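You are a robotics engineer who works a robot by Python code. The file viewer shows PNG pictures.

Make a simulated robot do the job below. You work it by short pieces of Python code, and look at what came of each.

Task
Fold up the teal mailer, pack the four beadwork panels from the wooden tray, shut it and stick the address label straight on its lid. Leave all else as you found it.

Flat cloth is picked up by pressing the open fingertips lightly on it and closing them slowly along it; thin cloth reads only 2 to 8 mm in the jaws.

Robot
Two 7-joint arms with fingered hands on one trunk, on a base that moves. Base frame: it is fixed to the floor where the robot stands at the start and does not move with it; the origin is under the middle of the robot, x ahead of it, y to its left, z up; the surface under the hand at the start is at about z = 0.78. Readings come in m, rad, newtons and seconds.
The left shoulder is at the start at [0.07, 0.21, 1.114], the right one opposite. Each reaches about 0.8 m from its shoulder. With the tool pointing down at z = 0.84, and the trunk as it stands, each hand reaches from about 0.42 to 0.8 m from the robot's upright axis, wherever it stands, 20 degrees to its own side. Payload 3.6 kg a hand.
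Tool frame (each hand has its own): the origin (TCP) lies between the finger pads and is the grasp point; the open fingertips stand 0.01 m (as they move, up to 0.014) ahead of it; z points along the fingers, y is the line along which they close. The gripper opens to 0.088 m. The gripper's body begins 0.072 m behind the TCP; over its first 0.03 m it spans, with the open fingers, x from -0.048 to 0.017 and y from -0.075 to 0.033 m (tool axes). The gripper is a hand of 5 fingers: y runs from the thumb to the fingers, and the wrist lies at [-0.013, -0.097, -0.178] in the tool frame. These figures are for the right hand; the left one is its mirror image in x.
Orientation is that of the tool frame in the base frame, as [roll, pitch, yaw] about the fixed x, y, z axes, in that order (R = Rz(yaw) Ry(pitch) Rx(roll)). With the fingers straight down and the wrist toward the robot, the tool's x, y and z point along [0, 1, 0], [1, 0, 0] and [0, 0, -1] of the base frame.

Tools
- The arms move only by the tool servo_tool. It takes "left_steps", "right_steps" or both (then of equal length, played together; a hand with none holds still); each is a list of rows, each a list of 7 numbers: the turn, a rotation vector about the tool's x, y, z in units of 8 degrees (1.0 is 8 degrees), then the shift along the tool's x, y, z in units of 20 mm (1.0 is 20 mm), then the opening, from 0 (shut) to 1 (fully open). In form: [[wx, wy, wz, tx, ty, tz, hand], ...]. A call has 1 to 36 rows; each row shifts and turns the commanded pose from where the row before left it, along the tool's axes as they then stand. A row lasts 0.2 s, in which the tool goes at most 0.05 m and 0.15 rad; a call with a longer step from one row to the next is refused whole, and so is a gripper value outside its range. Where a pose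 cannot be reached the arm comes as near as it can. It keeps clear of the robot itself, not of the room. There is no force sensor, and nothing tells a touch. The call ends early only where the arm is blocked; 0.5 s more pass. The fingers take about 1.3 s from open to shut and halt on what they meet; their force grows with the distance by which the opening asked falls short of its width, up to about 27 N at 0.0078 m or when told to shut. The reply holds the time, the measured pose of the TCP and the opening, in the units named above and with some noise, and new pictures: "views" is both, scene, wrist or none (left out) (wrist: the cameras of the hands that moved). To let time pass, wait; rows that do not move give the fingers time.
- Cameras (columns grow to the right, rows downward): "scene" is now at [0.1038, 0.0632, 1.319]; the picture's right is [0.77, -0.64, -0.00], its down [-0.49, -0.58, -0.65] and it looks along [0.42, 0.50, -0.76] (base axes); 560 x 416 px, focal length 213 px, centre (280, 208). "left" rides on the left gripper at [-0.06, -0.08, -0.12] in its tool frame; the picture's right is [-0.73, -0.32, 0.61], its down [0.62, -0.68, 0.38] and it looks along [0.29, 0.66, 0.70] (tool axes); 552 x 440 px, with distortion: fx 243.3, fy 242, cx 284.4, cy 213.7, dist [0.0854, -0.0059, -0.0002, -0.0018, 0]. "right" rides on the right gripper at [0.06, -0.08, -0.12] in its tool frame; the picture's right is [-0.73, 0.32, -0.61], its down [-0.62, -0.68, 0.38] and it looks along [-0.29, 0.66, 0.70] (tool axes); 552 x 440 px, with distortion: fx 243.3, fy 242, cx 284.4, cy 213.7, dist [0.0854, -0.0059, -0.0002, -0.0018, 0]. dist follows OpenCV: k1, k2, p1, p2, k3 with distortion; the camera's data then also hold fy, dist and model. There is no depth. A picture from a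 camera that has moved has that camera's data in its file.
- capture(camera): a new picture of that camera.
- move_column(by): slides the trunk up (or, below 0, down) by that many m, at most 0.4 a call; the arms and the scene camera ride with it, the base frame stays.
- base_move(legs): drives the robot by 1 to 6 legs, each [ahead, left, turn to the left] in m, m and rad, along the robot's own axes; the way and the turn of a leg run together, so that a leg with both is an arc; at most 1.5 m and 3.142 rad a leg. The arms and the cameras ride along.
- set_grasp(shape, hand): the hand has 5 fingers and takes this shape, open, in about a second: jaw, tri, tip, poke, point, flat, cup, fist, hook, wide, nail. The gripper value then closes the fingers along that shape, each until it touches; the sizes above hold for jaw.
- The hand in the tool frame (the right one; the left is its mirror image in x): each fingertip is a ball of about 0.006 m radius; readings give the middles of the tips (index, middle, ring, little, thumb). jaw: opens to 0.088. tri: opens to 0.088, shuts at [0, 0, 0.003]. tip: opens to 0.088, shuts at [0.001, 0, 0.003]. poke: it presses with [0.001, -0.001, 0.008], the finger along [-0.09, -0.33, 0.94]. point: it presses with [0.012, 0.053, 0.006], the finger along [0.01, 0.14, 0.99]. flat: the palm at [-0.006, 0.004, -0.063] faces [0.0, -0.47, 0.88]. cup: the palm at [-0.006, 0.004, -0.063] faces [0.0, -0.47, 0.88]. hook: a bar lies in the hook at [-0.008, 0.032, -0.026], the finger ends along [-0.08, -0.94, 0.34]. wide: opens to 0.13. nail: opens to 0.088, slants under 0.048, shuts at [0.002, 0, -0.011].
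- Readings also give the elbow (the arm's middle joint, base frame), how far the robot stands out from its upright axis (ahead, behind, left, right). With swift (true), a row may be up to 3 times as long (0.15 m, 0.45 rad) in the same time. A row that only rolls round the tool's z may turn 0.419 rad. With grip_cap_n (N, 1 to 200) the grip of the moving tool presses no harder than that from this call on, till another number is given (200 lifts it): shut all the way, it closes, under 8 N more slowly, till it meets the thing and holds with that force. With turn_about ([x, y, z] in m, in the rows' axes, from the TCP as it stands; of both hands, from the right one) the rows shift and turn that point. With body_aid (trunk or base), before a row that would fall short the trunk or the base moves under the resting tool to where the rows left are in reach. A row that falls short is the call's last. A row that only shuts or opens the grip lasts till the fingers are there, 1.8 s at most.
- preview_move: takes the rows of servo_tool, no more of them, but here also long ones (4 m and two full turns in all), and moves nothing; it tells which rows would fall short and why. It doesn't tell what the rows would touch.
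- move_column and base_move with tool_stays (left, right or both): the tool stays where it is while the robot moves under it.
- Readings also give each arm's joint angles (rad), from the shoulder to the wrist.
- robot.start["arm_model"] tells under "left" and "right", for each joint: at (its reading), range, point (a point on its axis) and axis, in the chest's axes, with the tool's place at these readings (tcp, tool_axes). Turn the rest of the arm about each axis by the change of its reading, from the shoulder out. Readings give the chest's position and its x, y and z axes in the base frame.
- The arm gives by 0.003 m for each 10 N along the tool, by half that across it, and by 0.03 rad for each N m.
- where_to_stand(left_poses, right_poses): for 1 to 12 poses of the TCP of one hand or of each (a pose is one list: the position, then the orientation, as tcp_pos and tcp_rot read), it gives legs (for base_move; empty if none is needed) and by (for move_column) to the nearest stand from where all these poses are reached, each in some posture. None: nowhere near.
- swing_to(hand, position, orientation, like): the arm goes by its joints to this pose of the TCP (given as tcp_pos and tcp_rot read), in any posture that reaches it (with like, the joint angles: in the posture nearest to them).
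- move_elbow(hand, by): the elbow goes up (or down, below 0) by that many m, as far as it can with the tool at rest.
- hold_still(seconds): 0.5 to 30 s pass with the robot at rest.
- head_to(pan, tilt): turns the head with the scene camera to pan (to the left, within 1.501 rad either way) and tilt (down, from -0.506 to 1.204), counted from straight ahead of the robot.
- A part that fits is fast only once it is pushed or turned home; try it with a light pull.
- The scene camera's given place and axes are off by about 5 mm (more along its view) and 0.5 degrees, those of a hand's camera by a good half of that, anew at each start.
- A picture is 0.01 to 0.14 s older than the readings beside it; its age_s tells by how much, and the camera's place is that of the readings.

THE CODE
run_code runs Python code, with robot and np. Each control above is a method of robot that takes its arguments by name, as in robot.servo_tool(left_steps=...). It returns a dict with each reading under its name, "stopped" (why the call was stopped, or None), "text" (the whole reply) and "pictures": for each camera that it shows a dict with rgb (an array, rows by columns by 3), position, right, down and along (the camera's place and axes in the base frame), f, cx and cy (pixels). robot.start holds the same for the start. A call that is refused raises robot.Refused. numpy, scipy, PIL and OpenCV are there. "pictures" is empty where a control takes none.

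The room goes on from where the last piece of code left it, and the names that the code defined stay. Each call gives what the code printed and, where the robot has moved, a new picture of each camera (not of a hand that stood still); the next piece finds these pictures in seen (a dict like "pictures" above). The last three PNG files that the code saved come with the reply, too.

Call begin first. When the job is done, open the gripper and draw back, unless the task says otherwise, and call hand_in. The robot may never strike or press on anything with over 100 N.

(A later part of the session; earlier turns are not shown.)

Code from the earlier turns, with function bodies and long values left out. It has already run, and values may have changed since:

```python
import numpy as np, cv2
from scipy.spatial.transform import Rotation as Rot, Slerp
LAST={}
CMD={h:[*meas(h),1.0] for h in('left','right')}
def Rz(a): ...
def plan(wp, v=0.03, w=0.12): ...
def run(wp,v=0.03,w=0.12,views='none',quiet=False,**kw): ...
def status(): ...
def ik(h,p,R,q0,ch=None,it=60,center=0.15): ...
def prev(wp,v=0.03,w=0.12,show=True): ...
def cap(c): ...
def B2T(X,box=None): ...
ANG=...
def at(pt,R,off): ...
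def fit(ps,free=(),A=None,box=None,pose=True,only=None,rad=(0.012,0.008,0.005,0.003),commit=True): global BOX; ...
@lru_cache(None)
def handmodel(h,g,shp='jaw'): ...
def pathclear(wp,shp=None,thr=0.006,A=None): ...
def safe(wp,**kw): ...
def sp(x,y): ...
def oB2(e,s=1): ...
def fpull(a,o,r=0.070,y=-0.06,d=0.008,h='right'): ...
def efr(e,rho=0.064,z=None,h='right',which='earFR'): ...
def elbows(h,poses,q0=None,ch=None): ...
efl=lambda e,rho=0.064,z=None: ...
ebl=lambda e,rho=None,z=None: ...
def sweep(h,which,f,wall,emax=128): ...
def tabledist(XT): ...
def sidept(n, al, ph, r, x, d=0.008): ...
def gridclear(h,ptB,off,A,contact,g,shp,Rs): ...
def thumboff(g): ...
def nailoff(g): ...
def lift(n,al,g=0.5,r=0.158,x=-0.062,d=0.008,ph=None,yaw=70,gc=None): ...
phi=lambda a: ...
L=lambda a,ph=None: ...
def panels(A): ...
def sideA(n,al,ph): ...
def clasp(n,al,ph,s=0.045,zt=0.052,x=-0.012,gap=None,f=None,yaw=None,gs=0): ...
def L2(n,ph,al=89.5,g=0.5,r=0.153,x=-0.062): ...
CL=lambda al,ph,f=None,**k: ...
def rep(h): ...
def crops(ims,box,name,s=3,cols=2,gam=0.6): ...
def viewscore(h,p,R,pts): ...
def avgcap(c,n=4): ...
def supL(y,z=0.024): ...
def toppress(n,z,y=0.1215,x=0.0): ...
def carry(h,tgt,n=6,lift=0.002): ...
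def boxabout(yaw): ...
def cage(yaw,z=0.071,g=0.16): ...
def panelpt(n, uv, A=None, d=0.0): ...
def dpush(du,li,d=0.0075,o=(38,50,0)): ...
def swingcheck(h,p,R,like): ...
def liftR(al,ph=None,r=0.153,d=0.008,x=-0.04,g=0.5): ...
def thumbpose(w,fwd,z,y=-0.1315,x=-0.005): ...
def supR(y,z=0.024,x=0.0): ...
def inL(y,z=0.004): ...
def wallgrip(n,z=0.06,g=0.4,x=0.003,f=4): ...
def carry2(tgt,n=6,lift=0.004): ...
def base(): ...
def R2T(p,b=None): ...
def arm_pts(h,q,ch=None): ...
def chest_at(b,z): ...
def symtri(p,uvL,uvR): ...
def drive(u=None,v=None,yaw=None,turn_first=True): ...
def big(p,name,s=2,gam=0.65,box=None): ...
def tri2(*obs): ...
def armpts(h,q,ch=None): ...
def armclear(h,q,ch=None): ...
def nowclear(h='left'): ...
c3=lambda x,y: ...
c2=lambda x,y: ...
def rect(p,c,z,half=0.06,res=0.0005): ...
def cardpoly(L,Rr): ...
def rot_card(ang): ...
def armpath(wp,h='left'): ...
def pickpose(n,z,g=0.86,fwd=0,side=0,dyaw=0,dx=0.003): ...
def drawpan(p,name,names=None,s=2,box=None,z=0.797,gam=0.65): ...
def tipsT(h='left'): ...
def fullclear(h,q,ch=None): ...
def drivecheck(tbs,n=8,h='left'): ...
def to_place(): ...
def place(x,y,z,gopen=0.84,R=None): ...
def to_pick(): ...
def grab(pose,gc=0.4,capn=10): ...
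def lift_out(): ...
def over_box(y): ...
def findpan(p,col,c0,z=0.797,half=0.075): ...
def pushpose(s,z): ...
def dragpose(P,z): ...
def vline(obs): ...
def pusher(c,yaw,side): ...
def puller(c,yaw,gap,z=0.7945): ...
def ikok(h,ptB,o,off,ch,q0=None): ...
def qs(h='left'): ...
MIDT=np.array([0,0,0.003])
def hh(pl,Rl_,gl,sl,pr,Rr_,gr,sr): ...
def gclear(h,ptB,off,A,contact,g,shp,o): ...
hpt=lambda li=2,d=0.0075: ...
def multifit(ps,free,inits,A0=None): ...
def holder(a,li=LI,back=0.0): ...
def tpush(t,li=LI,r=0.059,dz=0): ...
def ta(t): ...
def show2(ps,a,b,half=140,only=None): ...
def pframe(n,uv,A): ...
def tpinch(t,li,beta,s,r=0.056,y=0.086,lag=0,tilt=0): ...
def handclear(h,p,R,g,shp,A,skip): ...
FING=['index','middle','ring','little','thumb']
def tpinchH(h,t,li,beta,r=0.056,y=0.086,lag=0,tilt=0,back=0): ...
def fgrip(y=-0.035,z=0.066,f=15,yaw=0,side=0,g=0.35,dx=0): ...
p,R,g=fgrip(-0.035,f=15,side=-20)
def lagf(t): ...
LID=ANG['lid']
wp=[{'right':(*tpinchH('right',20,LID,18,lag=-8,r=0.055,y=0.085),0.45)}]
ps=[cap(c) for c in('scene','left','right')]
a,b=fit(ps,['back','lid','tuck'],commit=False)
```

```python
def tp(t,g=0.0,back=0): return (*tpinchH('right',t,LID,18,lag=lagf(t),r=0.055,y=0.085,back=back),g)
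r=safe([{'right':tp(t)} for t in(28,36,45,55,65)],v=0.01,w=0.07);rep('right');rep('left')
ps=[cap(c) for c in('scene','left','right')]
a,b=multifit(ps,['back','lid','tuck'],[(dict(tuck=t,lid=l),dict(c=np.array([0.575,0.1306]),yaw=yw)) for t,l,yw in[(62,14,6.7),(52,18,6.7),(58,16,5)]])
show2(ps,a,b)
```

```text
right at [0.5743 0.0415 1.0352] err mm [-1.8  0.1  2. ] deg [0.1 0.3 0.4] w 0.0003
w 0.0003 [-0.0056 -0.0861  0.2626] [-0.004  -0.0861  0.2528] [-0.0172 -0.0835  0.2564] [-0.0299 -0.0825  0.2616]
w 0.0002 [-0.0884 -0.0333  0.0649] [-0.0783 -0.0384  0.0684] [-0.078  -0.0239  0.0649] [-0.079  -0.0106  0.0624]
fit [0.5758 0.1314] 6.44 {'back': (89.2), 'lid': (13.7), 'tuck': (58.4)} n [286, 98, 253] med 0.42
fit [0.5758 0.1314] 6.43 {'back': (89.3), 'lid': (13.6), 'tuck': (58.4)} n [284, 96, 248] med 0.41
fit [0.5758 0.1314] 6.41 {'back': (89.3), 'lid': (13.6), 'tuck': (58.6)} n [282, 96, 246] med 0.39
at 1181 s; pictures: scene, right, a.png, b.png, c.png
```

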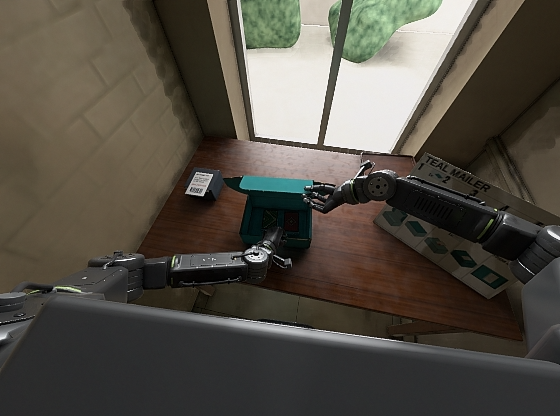

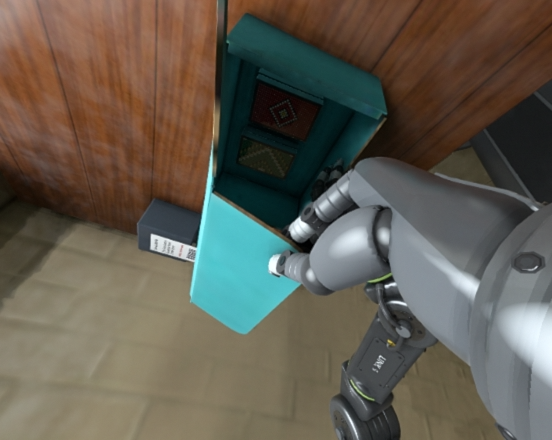

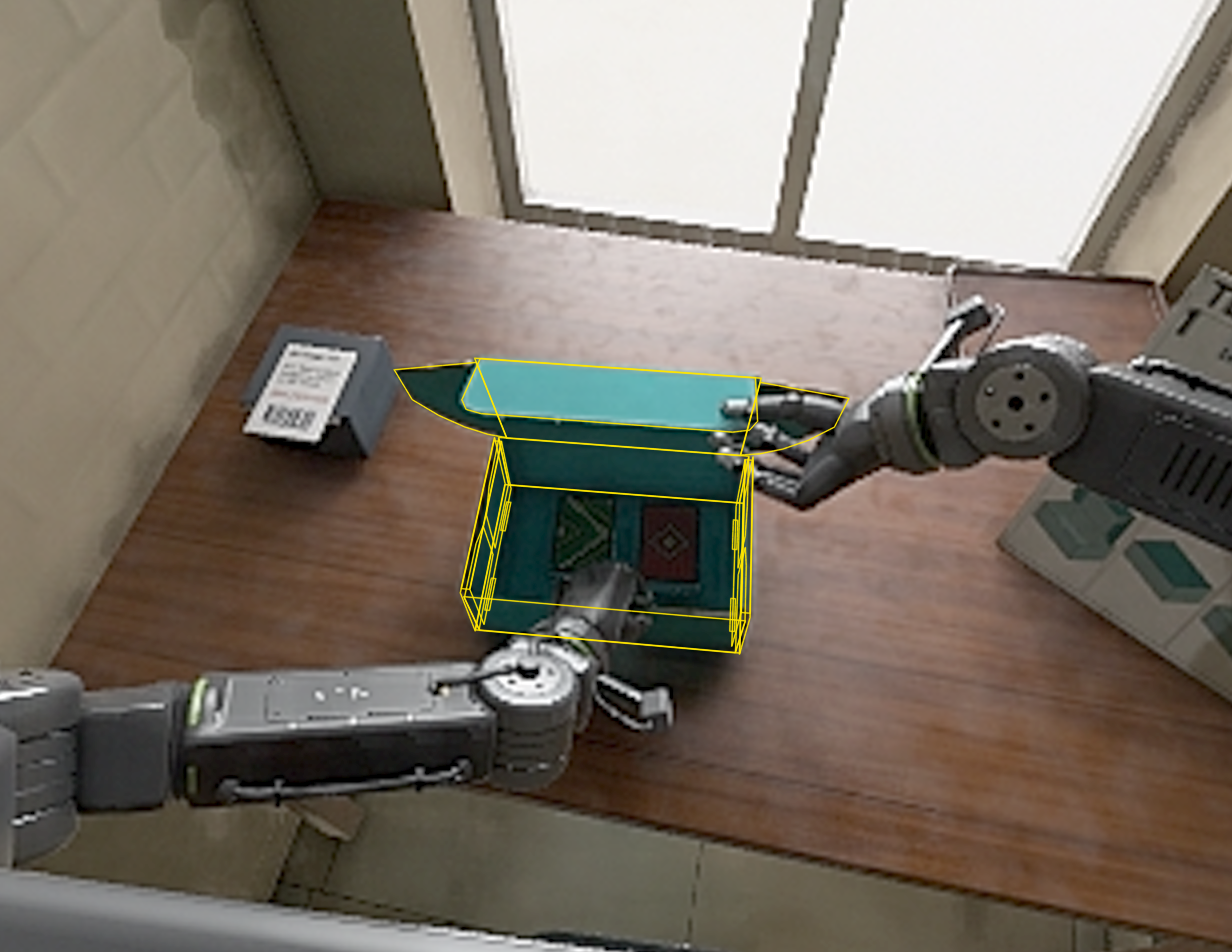

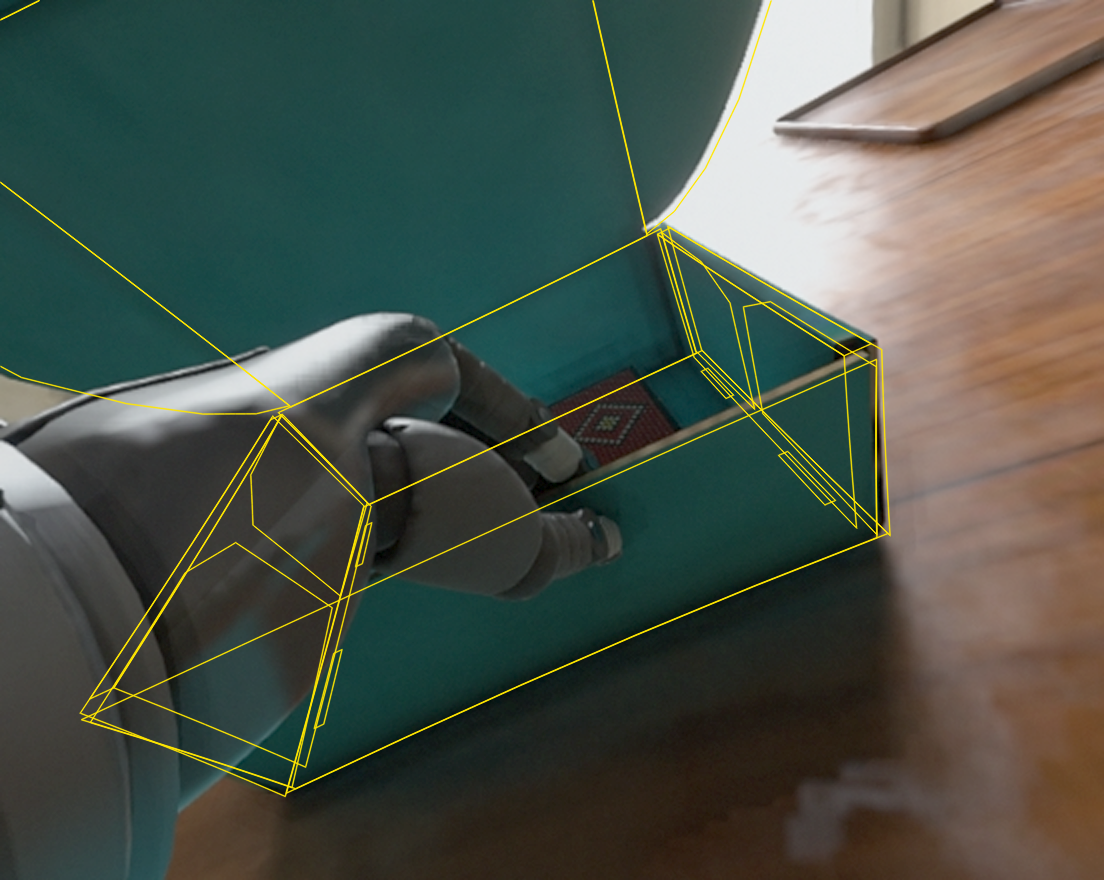

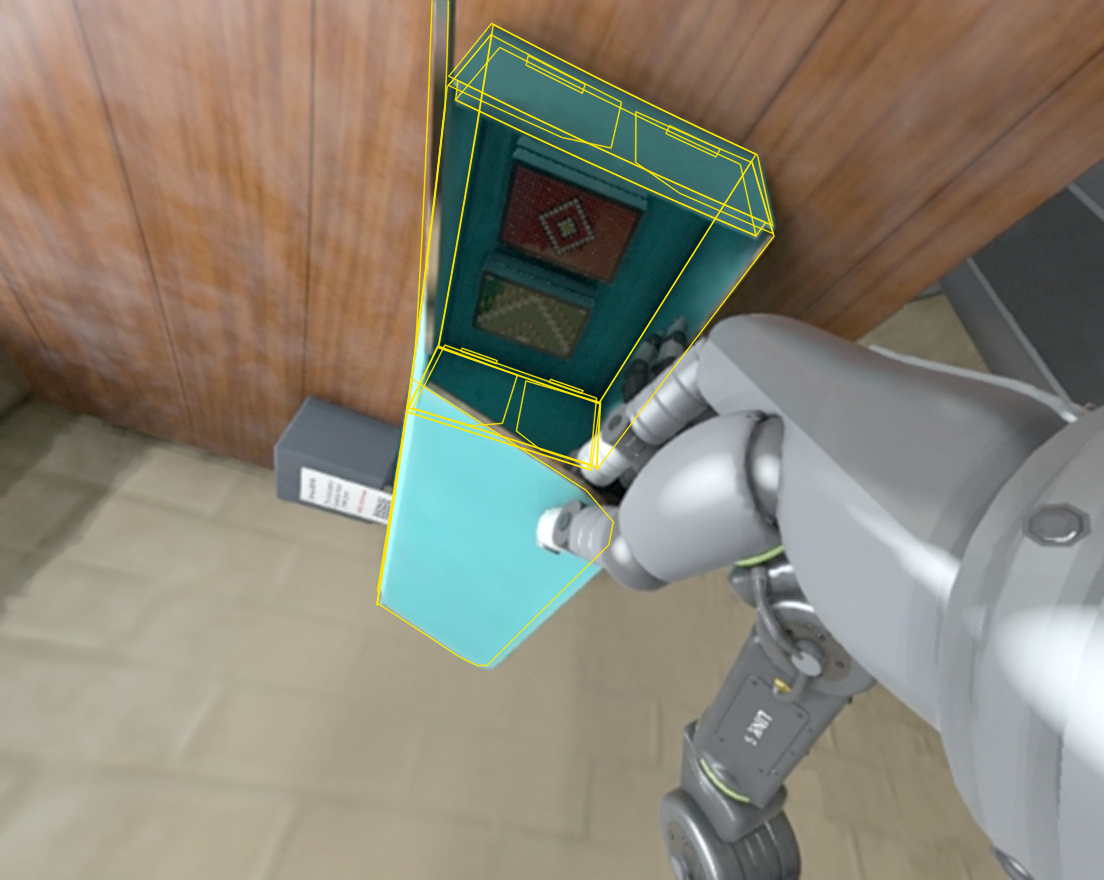

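```python
r=safe([{'right':tp(t)} for t in(75,85,95,105,114)],v=0.01,w=0.07);rep('right');rep('left')
ps=[cap(c) for c in('scene','left','right')]
a,b=multifit(ps,['back','lid','tuck'],[(dict(tuck=t,lid=l),dict(c=np.array([0.576,0.131]),yaw=yw)) for t,l,yw in[(106,14,6.5),(100,16,6.7),(103,14,8)]])
show2(ps,a,b)
```

```text
right at [0.5833 0.0426 0.989 ] err mm [-2.5  0.4  1.1] deg [-0.   0.4  0.4] w 0.0003
w 0.0003 [-0.0034 -0.0854  0.216 ] [ 0.0055 -0.0865  0.2111] [-0.006  -0.0814  0.2035] [-0.0193 -0.0805  0.1968]
w 0.0002 [-0.0893 -0.0345  0.065 ] [-0.0788 -0.0398  0.0692] [-0.0761 -0.0239  0.064 ] [-0.0789 -0.0105  0.0623]
fit [0.5774 0.1308] 6.92 {'back': (85.7), 'lid': (19.3), 'tuck': (102.2)} n [283, 113, 78] med 0.58
fit [0.5775 0.1308] 6.93 {'back': (86.0), 'lid': (19.0), 'tuck': (102.4)} n [285, 110, 78] med 0.58
fit [0.5774 0.1308] 6.89 {'back': (85.4), 'lid': (19.8), 'tuck': (102.0)} n [281, 113, 76] med 0.61
at 1185 s; pictures: scene, right, a.png, b.png, c.png
```

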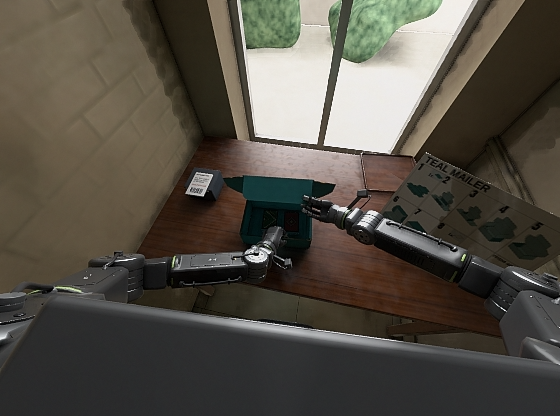

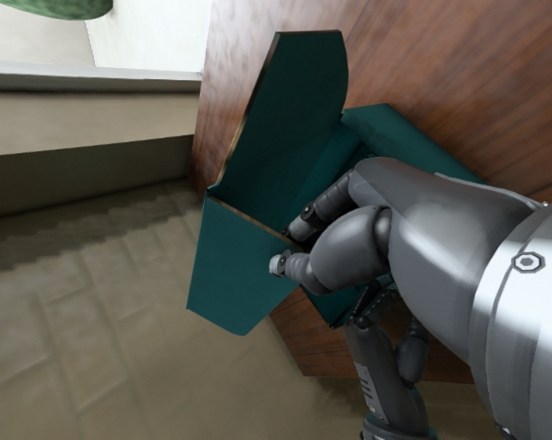

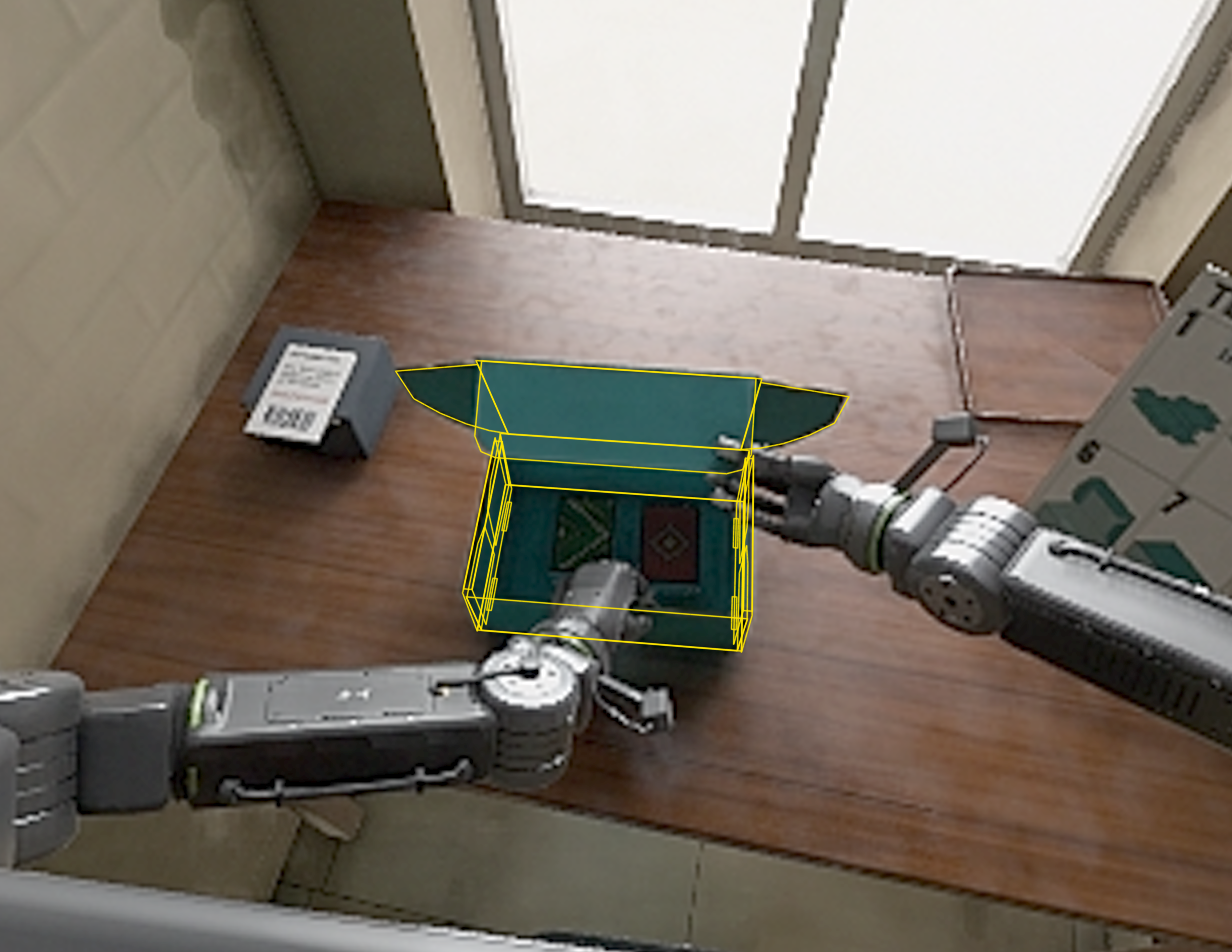

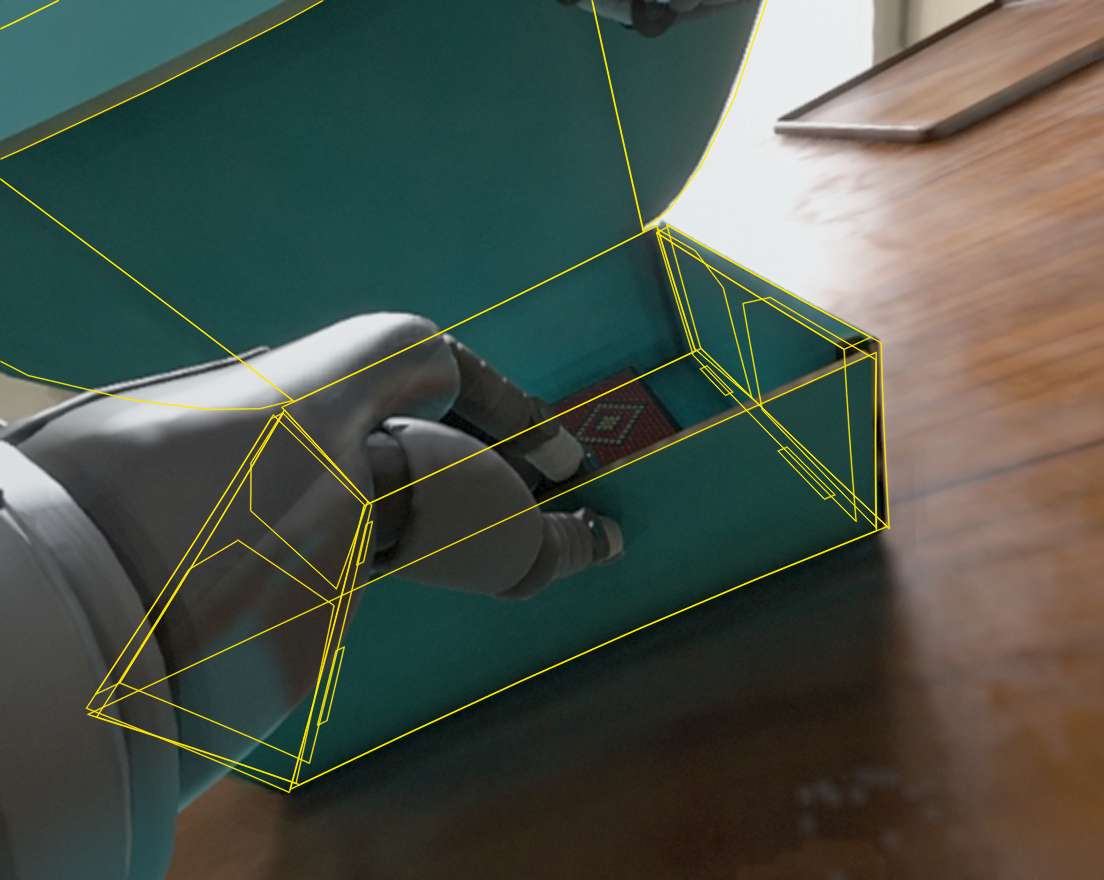

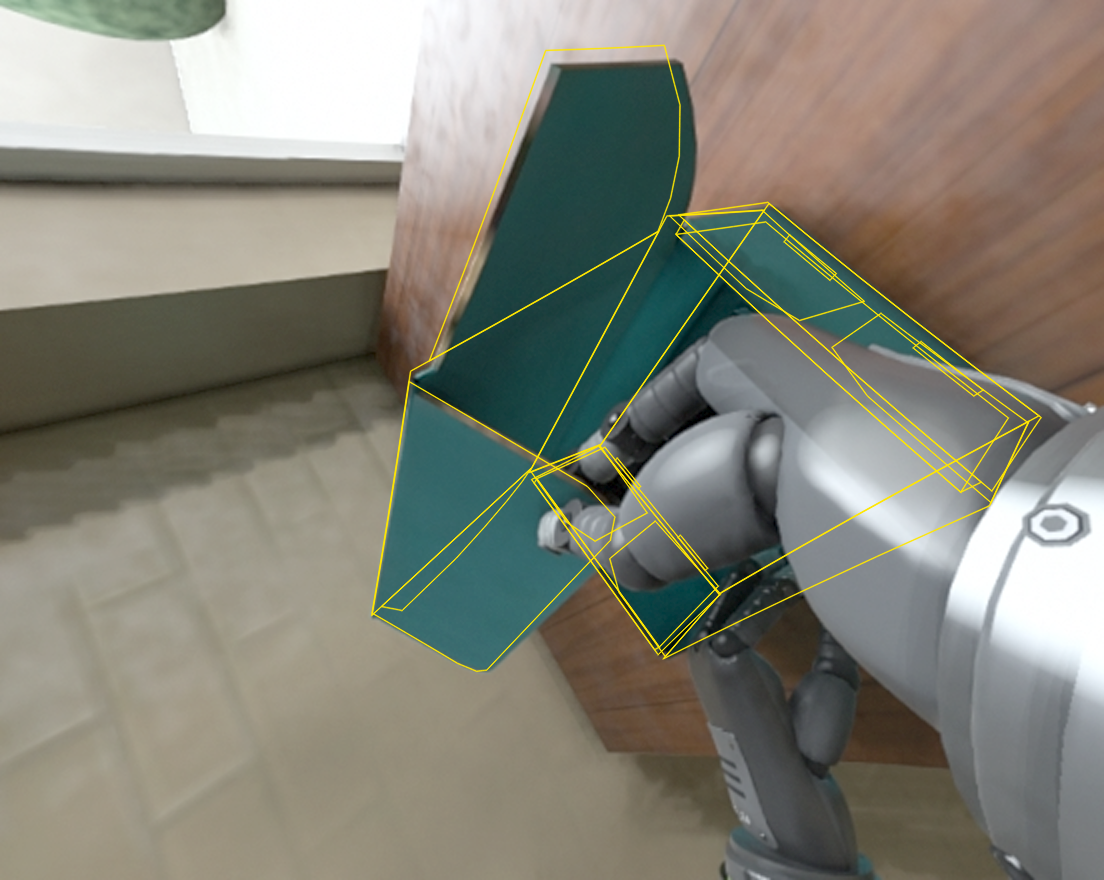

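```python
r=safe([{'right':tp(t)} for t in(119,124)]+[{'right':tp(124),'n':3}]+[{'right':tp(t)} for t in(112,100,88,78)],v=0.012,w=0.09)
r=run([{'right':(None,None,0.45),'n':1},{'right':(None,None,0.45),'n':2}])
r=safe([{'right':tp(78,0.45,back=0.08)}],v=0.02)
ps=[cap(c) for c in('scene','left','right')]
a,b=multifit(ps,['back','lid','tuck'],[(dict(tuck=t,lid=l),dict(c=np.array([0.576,0.131]),yaw=yw)) for t,l,yw in[(72,14,6.5),(65,14,6.7),(80,14,7)]])
show2(ps,a,b)
```

```text
right at [0.574  0.0422 1.0212] err mm [-0.8  0.9  0.6] deg [-0.   0.2 -0. ] w 0.0003
right at [0.5743 0.0418 1.0214] err mm [-0.6  0.5  0.8] deg [ 0.   0.3 -0.1] w 0.0393
right at [ 0.5548 -0.0354  1.0233] err mm [-1.7  1.2  2.6] deg [-0.   0.1  0. ] w 0.0393
fit [0.5755 0.1329] 7.63 {'back': (90.9), 'lid': (11.2), 'tuck': (71.7)} n [348, 117, 216] med 0.53
fit [0.5753 0.1329] 7.47 {'back': (92.0), 'lid': (9.7), 'tuck': (72.4)} n [325, 115, 236] med 0.54
fit [0.5753 0.1329] 7.5 {'back': (91.7), 'lid': (10.1), 'tuck': (72.2)} n [327, 115, 233] med 0.54
at 1192 s; pictures: scene, right, a.png, b.png, c.png
```

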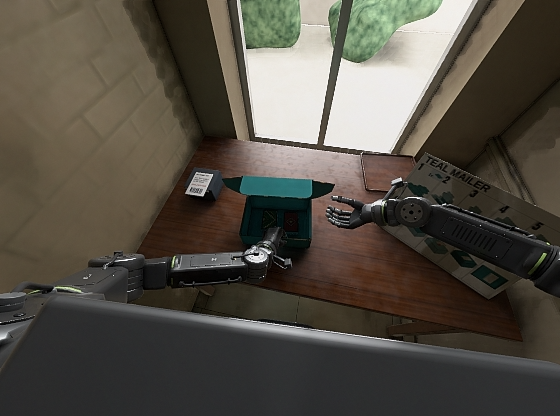

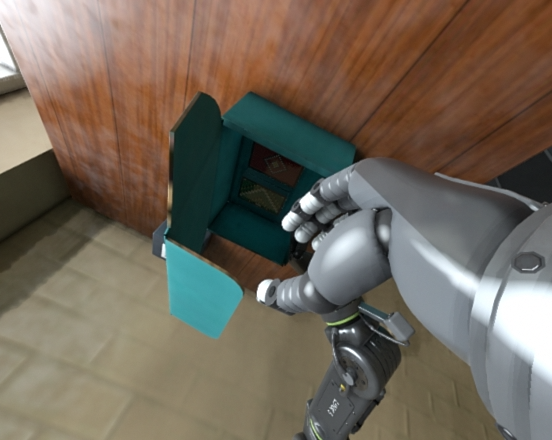

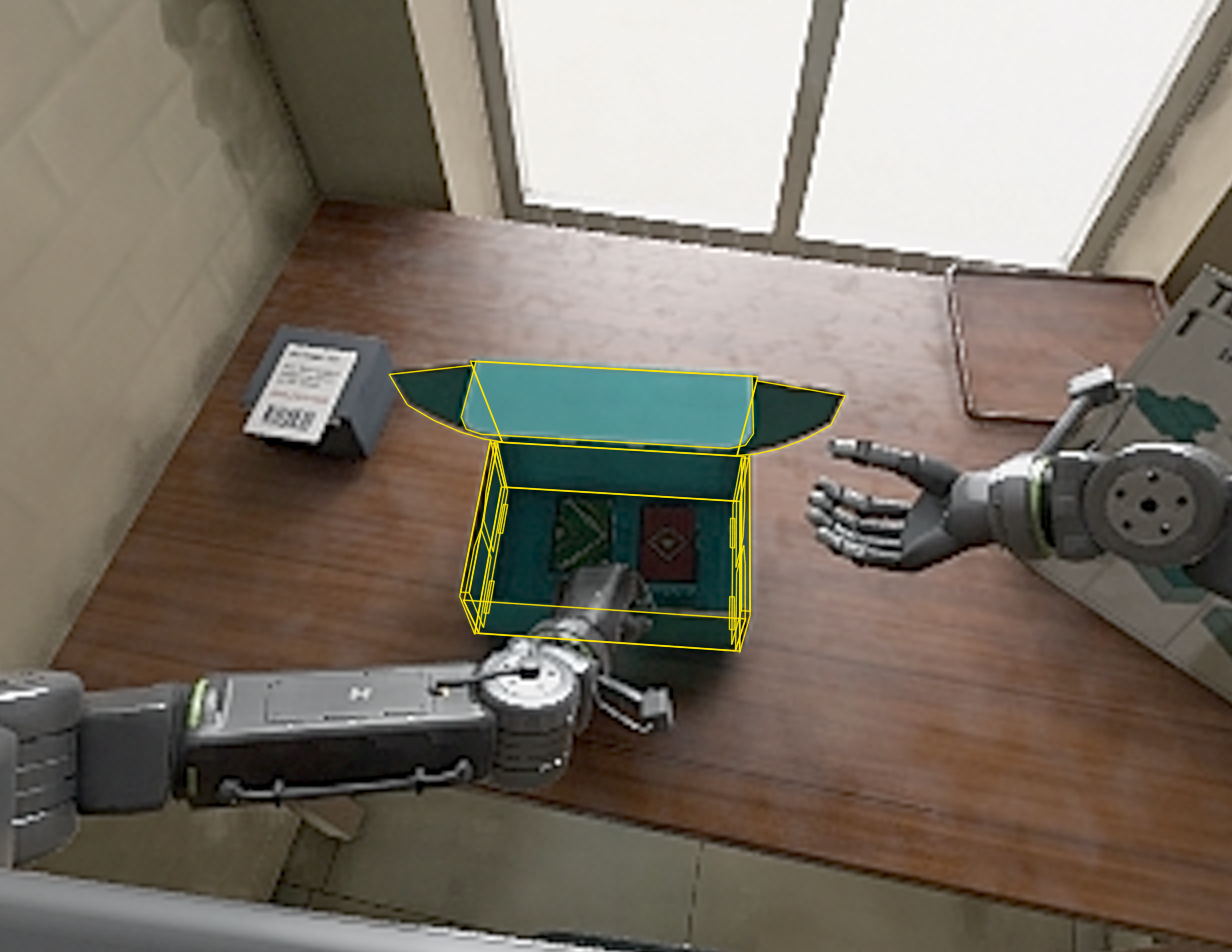

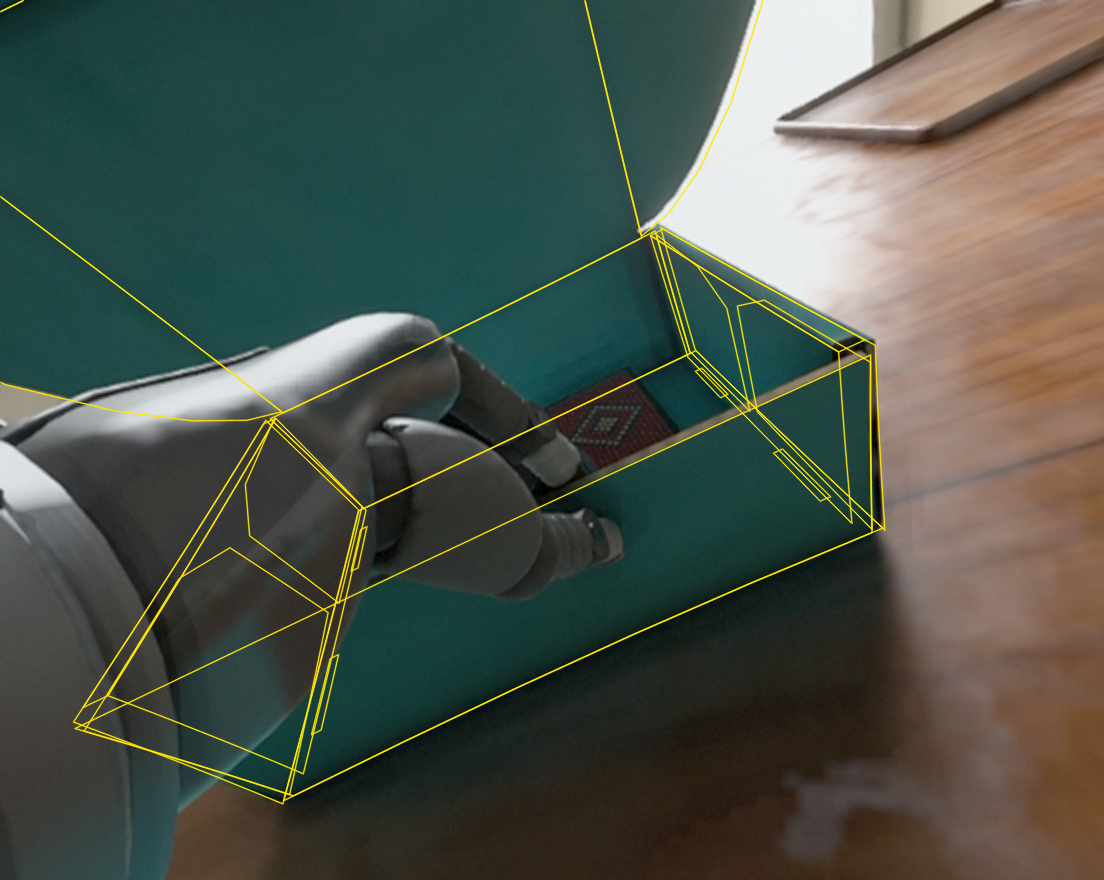

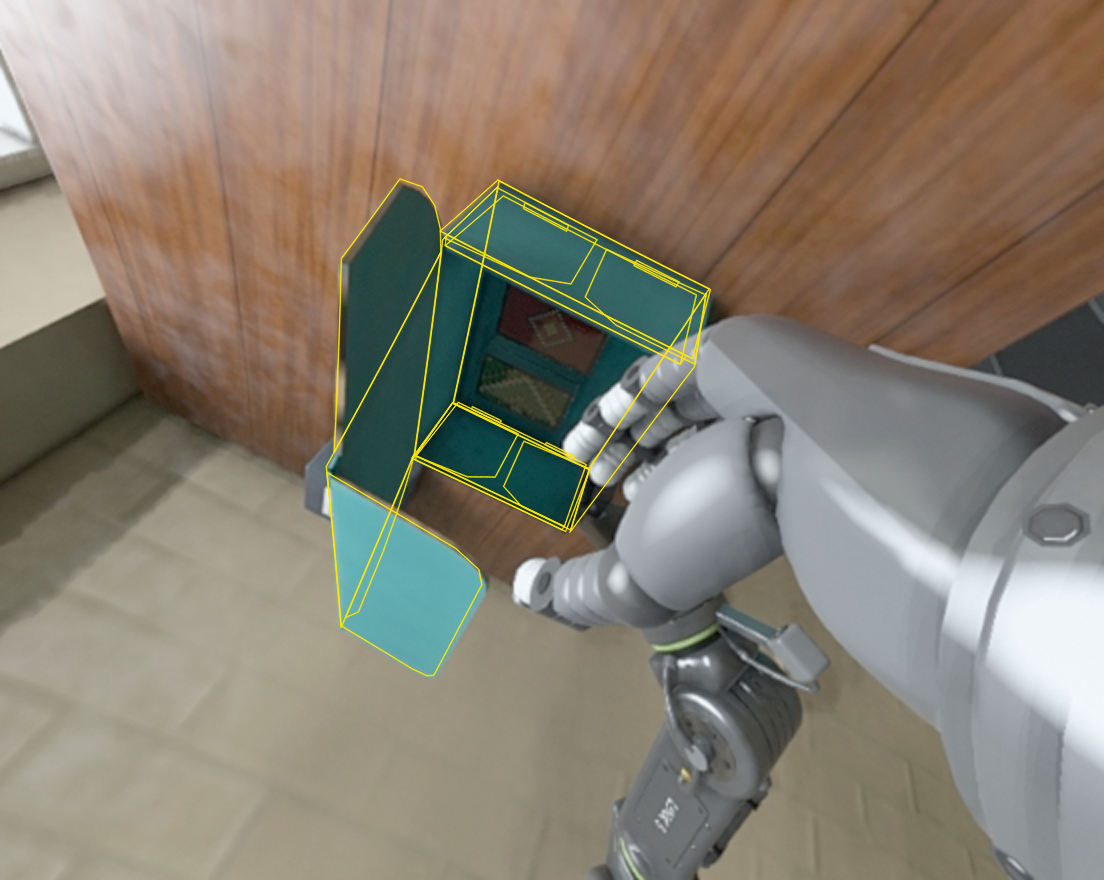

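```python
BOX=b;ANG.update(a);ANG.update(back=90,lid=12,tuck=72)
def dpinch(h,ph,beta,th,lag=0,s=0.108,r=0.056,li=None,back=0,off=MIDT):
    # th=+1 thumb outside, -1 thumb inside
    li=ANG['lid'] if li is None else li
    sg=1 if h=='left' else -1;n='dust'+('L' if sg>0 else 'R');uv=(0.165+s,sg*(0.1125+r))
    o,_,_,_=pframe(n,uv,{n:ph,'lid':li});_,es,ey,en=pframe(n,uv,{n:ph-lag,'lid':li});er=ey*sg
    b=np.radians(beta);z=-np.cos(b)*er-np.sin(b)*es;yy=th*en
    R=Rz(BOX['yaw'])@np.array([np.cross(yy,z),yy,z]).T
    return at(B2T(o),R,off)-back*R[:,2],R
def armarm(ql,qr,gl=0.0,gr=0.0,sl='jaw',sr='jaw',ch=None):
    P=[]
    for h,q,g,s in(('left',ql,gl,sl),('right',qr,gr,sr)):
        X,r,p,R=armpts(h,q,ch);S,N=handmodel(h,g,s);P.append((np.vstack([X,p+S[:,:3]@R.T]),np.r_[r,S[:,3]]))
    return float((np.linalg.norm(P[0][0][:,None]-P[1][0][None],axis=2)-P[0][1][:,None]-P[1][1][None]).min())
Q0={'left':[[1.3,1.2,-1.5,1.9,1.8,-0.6,-0.5],[0.5,0.7,-1.4,2.0,-0.4,-1.0,1.8],[1.0,0.8,-1.3,1.7,-1.5,0.6,1.0],[1.0,0.8,-1.3,1.7,1.5,-1.0,-2.4]],'right':[[0.7,1.1,-1.3,1.8,-0.85,0.45,1.7],[0.9,0.7,-1,1.5,2,-1,2.8],[0.5,1.1,-1.2,1.6,0.2,0.8,0.6],[1.0,0.8,-1.3,1.7,1.5,-1.0,-1.0]]}
for th,beta,l0,l1,pe in[(-1,30,-10,15,85),(-1,45,-10,15,85),(-1,60,-10,15,85),(-1,60,-10,20,95),(1,30,-15,0,95),(1,45,-15,0,95),(1,60,-15,0,95)]:
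    out={}
    for h in('left','right'):
        best=None
        for q0 in Q0[h]:
            q=np.array(q0,float);M=[];E=[];Q=[]
            for i,f in enumerate(np.linspace(0,1,5)):
                p,R=dpinch(h,pe*f,beta,th,l0+(l1-l0)*f);q,e,mg,el=ik(h,p,R,q,it=40 if i==0 else 20,center=0.08);M.append(round(float(mg),2));E.append(e);Q.append(q)
            sc=(max(E)<0.002,min(M))
            if best is None or sc>best[0]: best=(sc,M,max(E),Q)
        out[h]=best
    n='dustL'
    c=handclear('left',*dpinch('left',pe,beta,th,l1),0.0,'jaw',dict(dustL=pe),('dustL',FING))
    print(th,beta,pe,'armarm',round(armarm(out['left'][3][-1],out['right'][3][-1]),3),c)
    for h in out: print('   ',h,out[h][1],round(out[h][2],3),np.round(out[h][3][0],1),np.round(out[h][3][-1],1))
qs('right'),qs('left')
```

```text
-1 30 85 armarm 0.074 (0.011, 'thenar-dustL')
    left [0.3, 0.37, 0.5, 0.65, 0.4] 0.0 [ 0.2  0.8 -0.6  1.4  2.6 -0.3 -0.7] [-0.2 -0.  -0.2  1.8  1.9  0.6 -0.5]
    right [0.67, 0.65, 0.64, 0.47, 0.28] 0.0 [ 0.4  0.6 -0.8  1.4  2.2 -0.1 -0.4] [ 0.1  0.1 -0.8  1.6  2.   1.1 -0.3]
-1 45 85 armarm 0.056 (0.009, 'thenar-dustL')
    left [0.92, 0.74, 0.62, 0.58, 0.44] 0.0 [ 0.5  1.  -1.   1.6 -0.1 -0.1  2. ] [-0.2  0.1 -0.3  1.9 -0.9 -1.   2.2]
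    right [0.91, 0.76, 0.69, 0.51, 0.28] 0.0 [ 0.6  0.7 -1.1  1.6  0.2 -0.3  1.7] [-0.1 -0.1 -0.5  1.7 -1.1 -1.   2.3]
-1 60 85 armarm 0.032 (0.011, 'thenar-dustL')
    left [0.79, 0.64, 0.47, 0.26, 0.14] 0.0 [ 0.4  1.  -0.8  1.7  0.4 -0.4  1.4] [-0.   0.1 -0.4  1.9 -0.7 -1.3  1.9]
    right [0.71, 0.55, 0.42, 0.31, 0.18] 0.0 [ 0.4  0.5 -0.7  1.7  0.3 -0.7  1.1] [ 0.  -0.2 -0.5  1.7 -1.  -1.2  1.9]
-1 60 95 armarm -0.01 (0.004, 'thenar-tuck')
    left [0.79, 0.63, 0.43, 0.22, 0.11] 0.0 [ 0.4  1.  -0.8  1.7  0.4 -0.4  1.4] [-0.   0.  -0.4  1.9 -0.8 -1.3  1.9]
    right [0.71, 0.54, 0.4, 0.29, 0.12] 0.0 [ 0.4  0.5 -0.7  1.7  0.3 -0.7  1.1] [ 0.  -0.3 -0.5  1.6 -1.1 -1.3  2. ]
1 30 95 armarm 0.098 (0.01, 'little-tuck')
    left [0.0, 0.0, 0.02, 0.25, 0.66] 0.258 [ 1.   0.5 -1.   0.3  2.2 -1.4 -3. ] [-0.2  0.5 -0.3  1.9  1.1 -0.3 -2.1]
    right [0.0, 0.41, 0.92, 0.81, 0.73] 0.088 [ 1.1  0.2 -1.6  0.3 -0.6  1.4 -0.4] [ 0.2  0.5 -0.9  1.8 -0.5 -0.3 -0.3]
1 45 95 armarm 0.1 (-0.006, 'palm-tuck')
    left [0.0, 0.02, 0.25, 0.6, 0.46] 0.115 [ 1.1  0.6 -1.3  0.7  2.2 -1.4 -3. ] [ 1.   1.  -1.8  1.9  2.4  0.5 -2.4]
    right [0.0, 0.46, 0.94, 0.63, 0.51] 0.009 [ 1.2  0.4 -1.6  0.6 -0.8  1.4 -0.1] [ 1.2  0.6 -2.1  1.8 -0.5 -0.7  0.7]
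1 60 95 armarm 0.102 (-0.008, 'palm-tuck')
    left [0.0, 0.28, 0.58, 0.76, 0.05] 0.018 [ 1.3  0.6 -1.7  0.8  2.2 -1.4 -3. ] [ 1.6  0.8 -2.5  1.9  2.4  0.4 -1.8]
    right [0.04, 0.44, 0.75, 0.25, 0.04] 0.0 [ 1.3  0.3 -1.8  0.7 -0.9  1.4  0.2] [ 1.6  0.4 -2.5  1.8 -0.5 -0.6  1.4]
right [0.846, 1.038, -1.381, 1.883, 1.761, -0.478, 2.295] elbow(robot) [ 0.208 -0.459 -0.117] chest 1.336
left [0.443, 0.569, -1.447, 1.756, -0.487, -0.955, 1.925] elbow(robot) [ 0.186  0.354 -0.247] chest 1.336
at 1192 s; pictures: none, as the robot has not moved
```

```python
r=run([{'left':(None,None,0.35),'n':1},{'left':(None,None,0.35),'n':2}])
p,R,g=fgrip(-0.035,f=15,side=-20)
pl=CMD['left'][0];Rl=CMD['left'][1]
r=safe([{'left':(pl-0.06*Rl[:,2],Rl,0.35)}],v=0.02)
BETA=38
pL,RL=dpinch('left',-1,BETA,-1,-8,back=0.07);pR,RR=dpinch('right',-3,BETA,-1,-8,back=0.07)
pr,Rr=CMD['right'][:2]
def half(R0,R1,f=0.5): return Rot.from_rotvec(f*Rot.from_matrix(R1@R0.T).as_rotvec()).as_matrix()@R0
wp=[{'left':(np.array([0.47,0.26,0.97]),half(Rl,RL),0.4),'right':(np.array([0.55,-0.09,1.03]),half(Rr,RR),0.45)},{'left':(np.array([0.55,0.36,1.0]),RL,0.45),'right':(pR+[-0.01,-0.01,0.01],RR,0.45)},{'left':(pL,RL,0.45),'right':(pR,RR,0.45)}]
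print(pL,pR)
pathclear(wp,thr=0.02);print(prev(wp));armpath(wp,'left');armpath(wp,'right')
```

```text
left at [0.4944 0.0902 0.8488] err mm [1.4 1.5 0.1] deg [ 0.3 -0.1  0. ] w 0.0305
left at [0.4771 0.1089 0.9028] err mm [ 1.2  1.5 -0.4] deg [ 0.3 -0.1  0. ] w 0.0305
[0.58944357 0.36238789 1.01334674] [ 0.65317115 -0.08442349  1.01416807]
left 24 {}
right 24 {}
True
card 0.408 box 0.085 margin 0.17 ikerr 0.0000
card 0.151 box 0.104 margin 0.50 ikerr 0.0000
at 1195 s; pictures: scene, left
```

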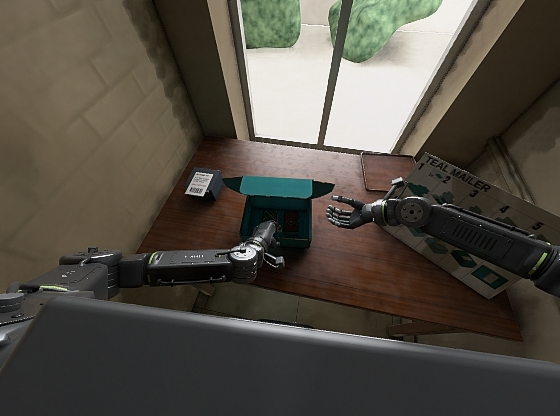

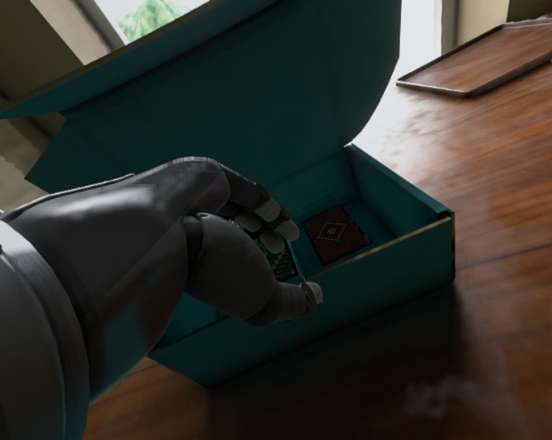

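```python
DISP=(0.63,0.80,0.40,0.56,0.90)
def roompath(wp,h,v=0.03,w=0.12):
    hs,rows,states=plan(wp,v,w);q=np.array(LAST[h+'_joint angles']);wl=9;dp=9;tb=9
    for p,R,g in states[h]:
        q,e,mg,el=ik(h,p,R,q,it=12,center=0.03);X,r,_,_=armpts(h,q);S,N=handmodel(h,round(float(g),1),LAST[h+'_shape'] if LAST[h+'_shape'] in('jaw','tip','point') else 'jaw');X=np.vstack([X,p+S[:,:3]@R.T]);r=np.r_[r,S[:,3]]
        wl=min(wl,(0.655-X[:,1]-r).min(),(X[:,1]+0.69-r).min())
        d=np.linalg.norm(np.maximum(0,np.maximum(np.array([DISP[0],DISP[2],0])-X,X-np.array([DISP[1],DISP[3],DISP[4]]))),axis=1)-r;dp=min(dp,d.min())
        tb=min(tb,(tabledist(X)-r).min())
    print(h,'wall %.3f dispenser %.3f table %.3f'%(wl,dp,tb));return min(wl,dp,tb)
assert roompath(wp,'left')>0.02 and roompath(wp,'right')>0.02
r=safe(wp);status()
ps=[cap(c) for c in('scene','left','right')]
a,b=fit(ps,['back','lid','tuck','dustL','dustR'],commit=False)
show2(ps,a,b)
```

```text
left wall 0.065 dispenser 0.094 table 0.117
right wall 0.178 dispenser 0.450 table 0.185
left at [0.5905 0.3629 1.0132] err mm [ 1.   0.5 -0.1] deg [ 0.2 -0.  -0.2] w 0.0393
right at [ 0.6513 -0.0834  1.0153] err mm [-1.9  1.   1.1] deg [-0.   0.2  0.1] w 0.0393
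left [0.5905 0.3629 1.0132] z [ 0.32 -0.75 -0.58] y [0.95 0.25 0.21] w 0.0393 jaw q [0.22, 1.072, -0.571, 1.569, -0.757, 0.304, 2.709] elbow [0.166 0.503 1.183]
right [ 0.6513 -0.0834  1.0153] z [ 0.09  0.8  -0.59] y [0.98 0.04 0.2 ] w 0.0393 jaw q [0.845, 0.983, -1.372, 1.628, 0.611, 0.033, 1.506] elbow [ 0.333 -0.406  1.211]
base [0.079 0.025 0.   ] 4.8 chest z 1.3343 out [0.616, 0.267, 0.543, 0.519]
fit [0.5754 0.1329] 7.3 {'back': np.float64(88.6), 'lid': np.float64(14.4), 'tuck': np.float64(72.6), 'dustL': np.float64(0.9), 'dustR': np.float64(-2.5)} n [366, 85, 129] med 0.43
at 1199 s; pictures: scene, right, left, a.png, b.png, c.png
```

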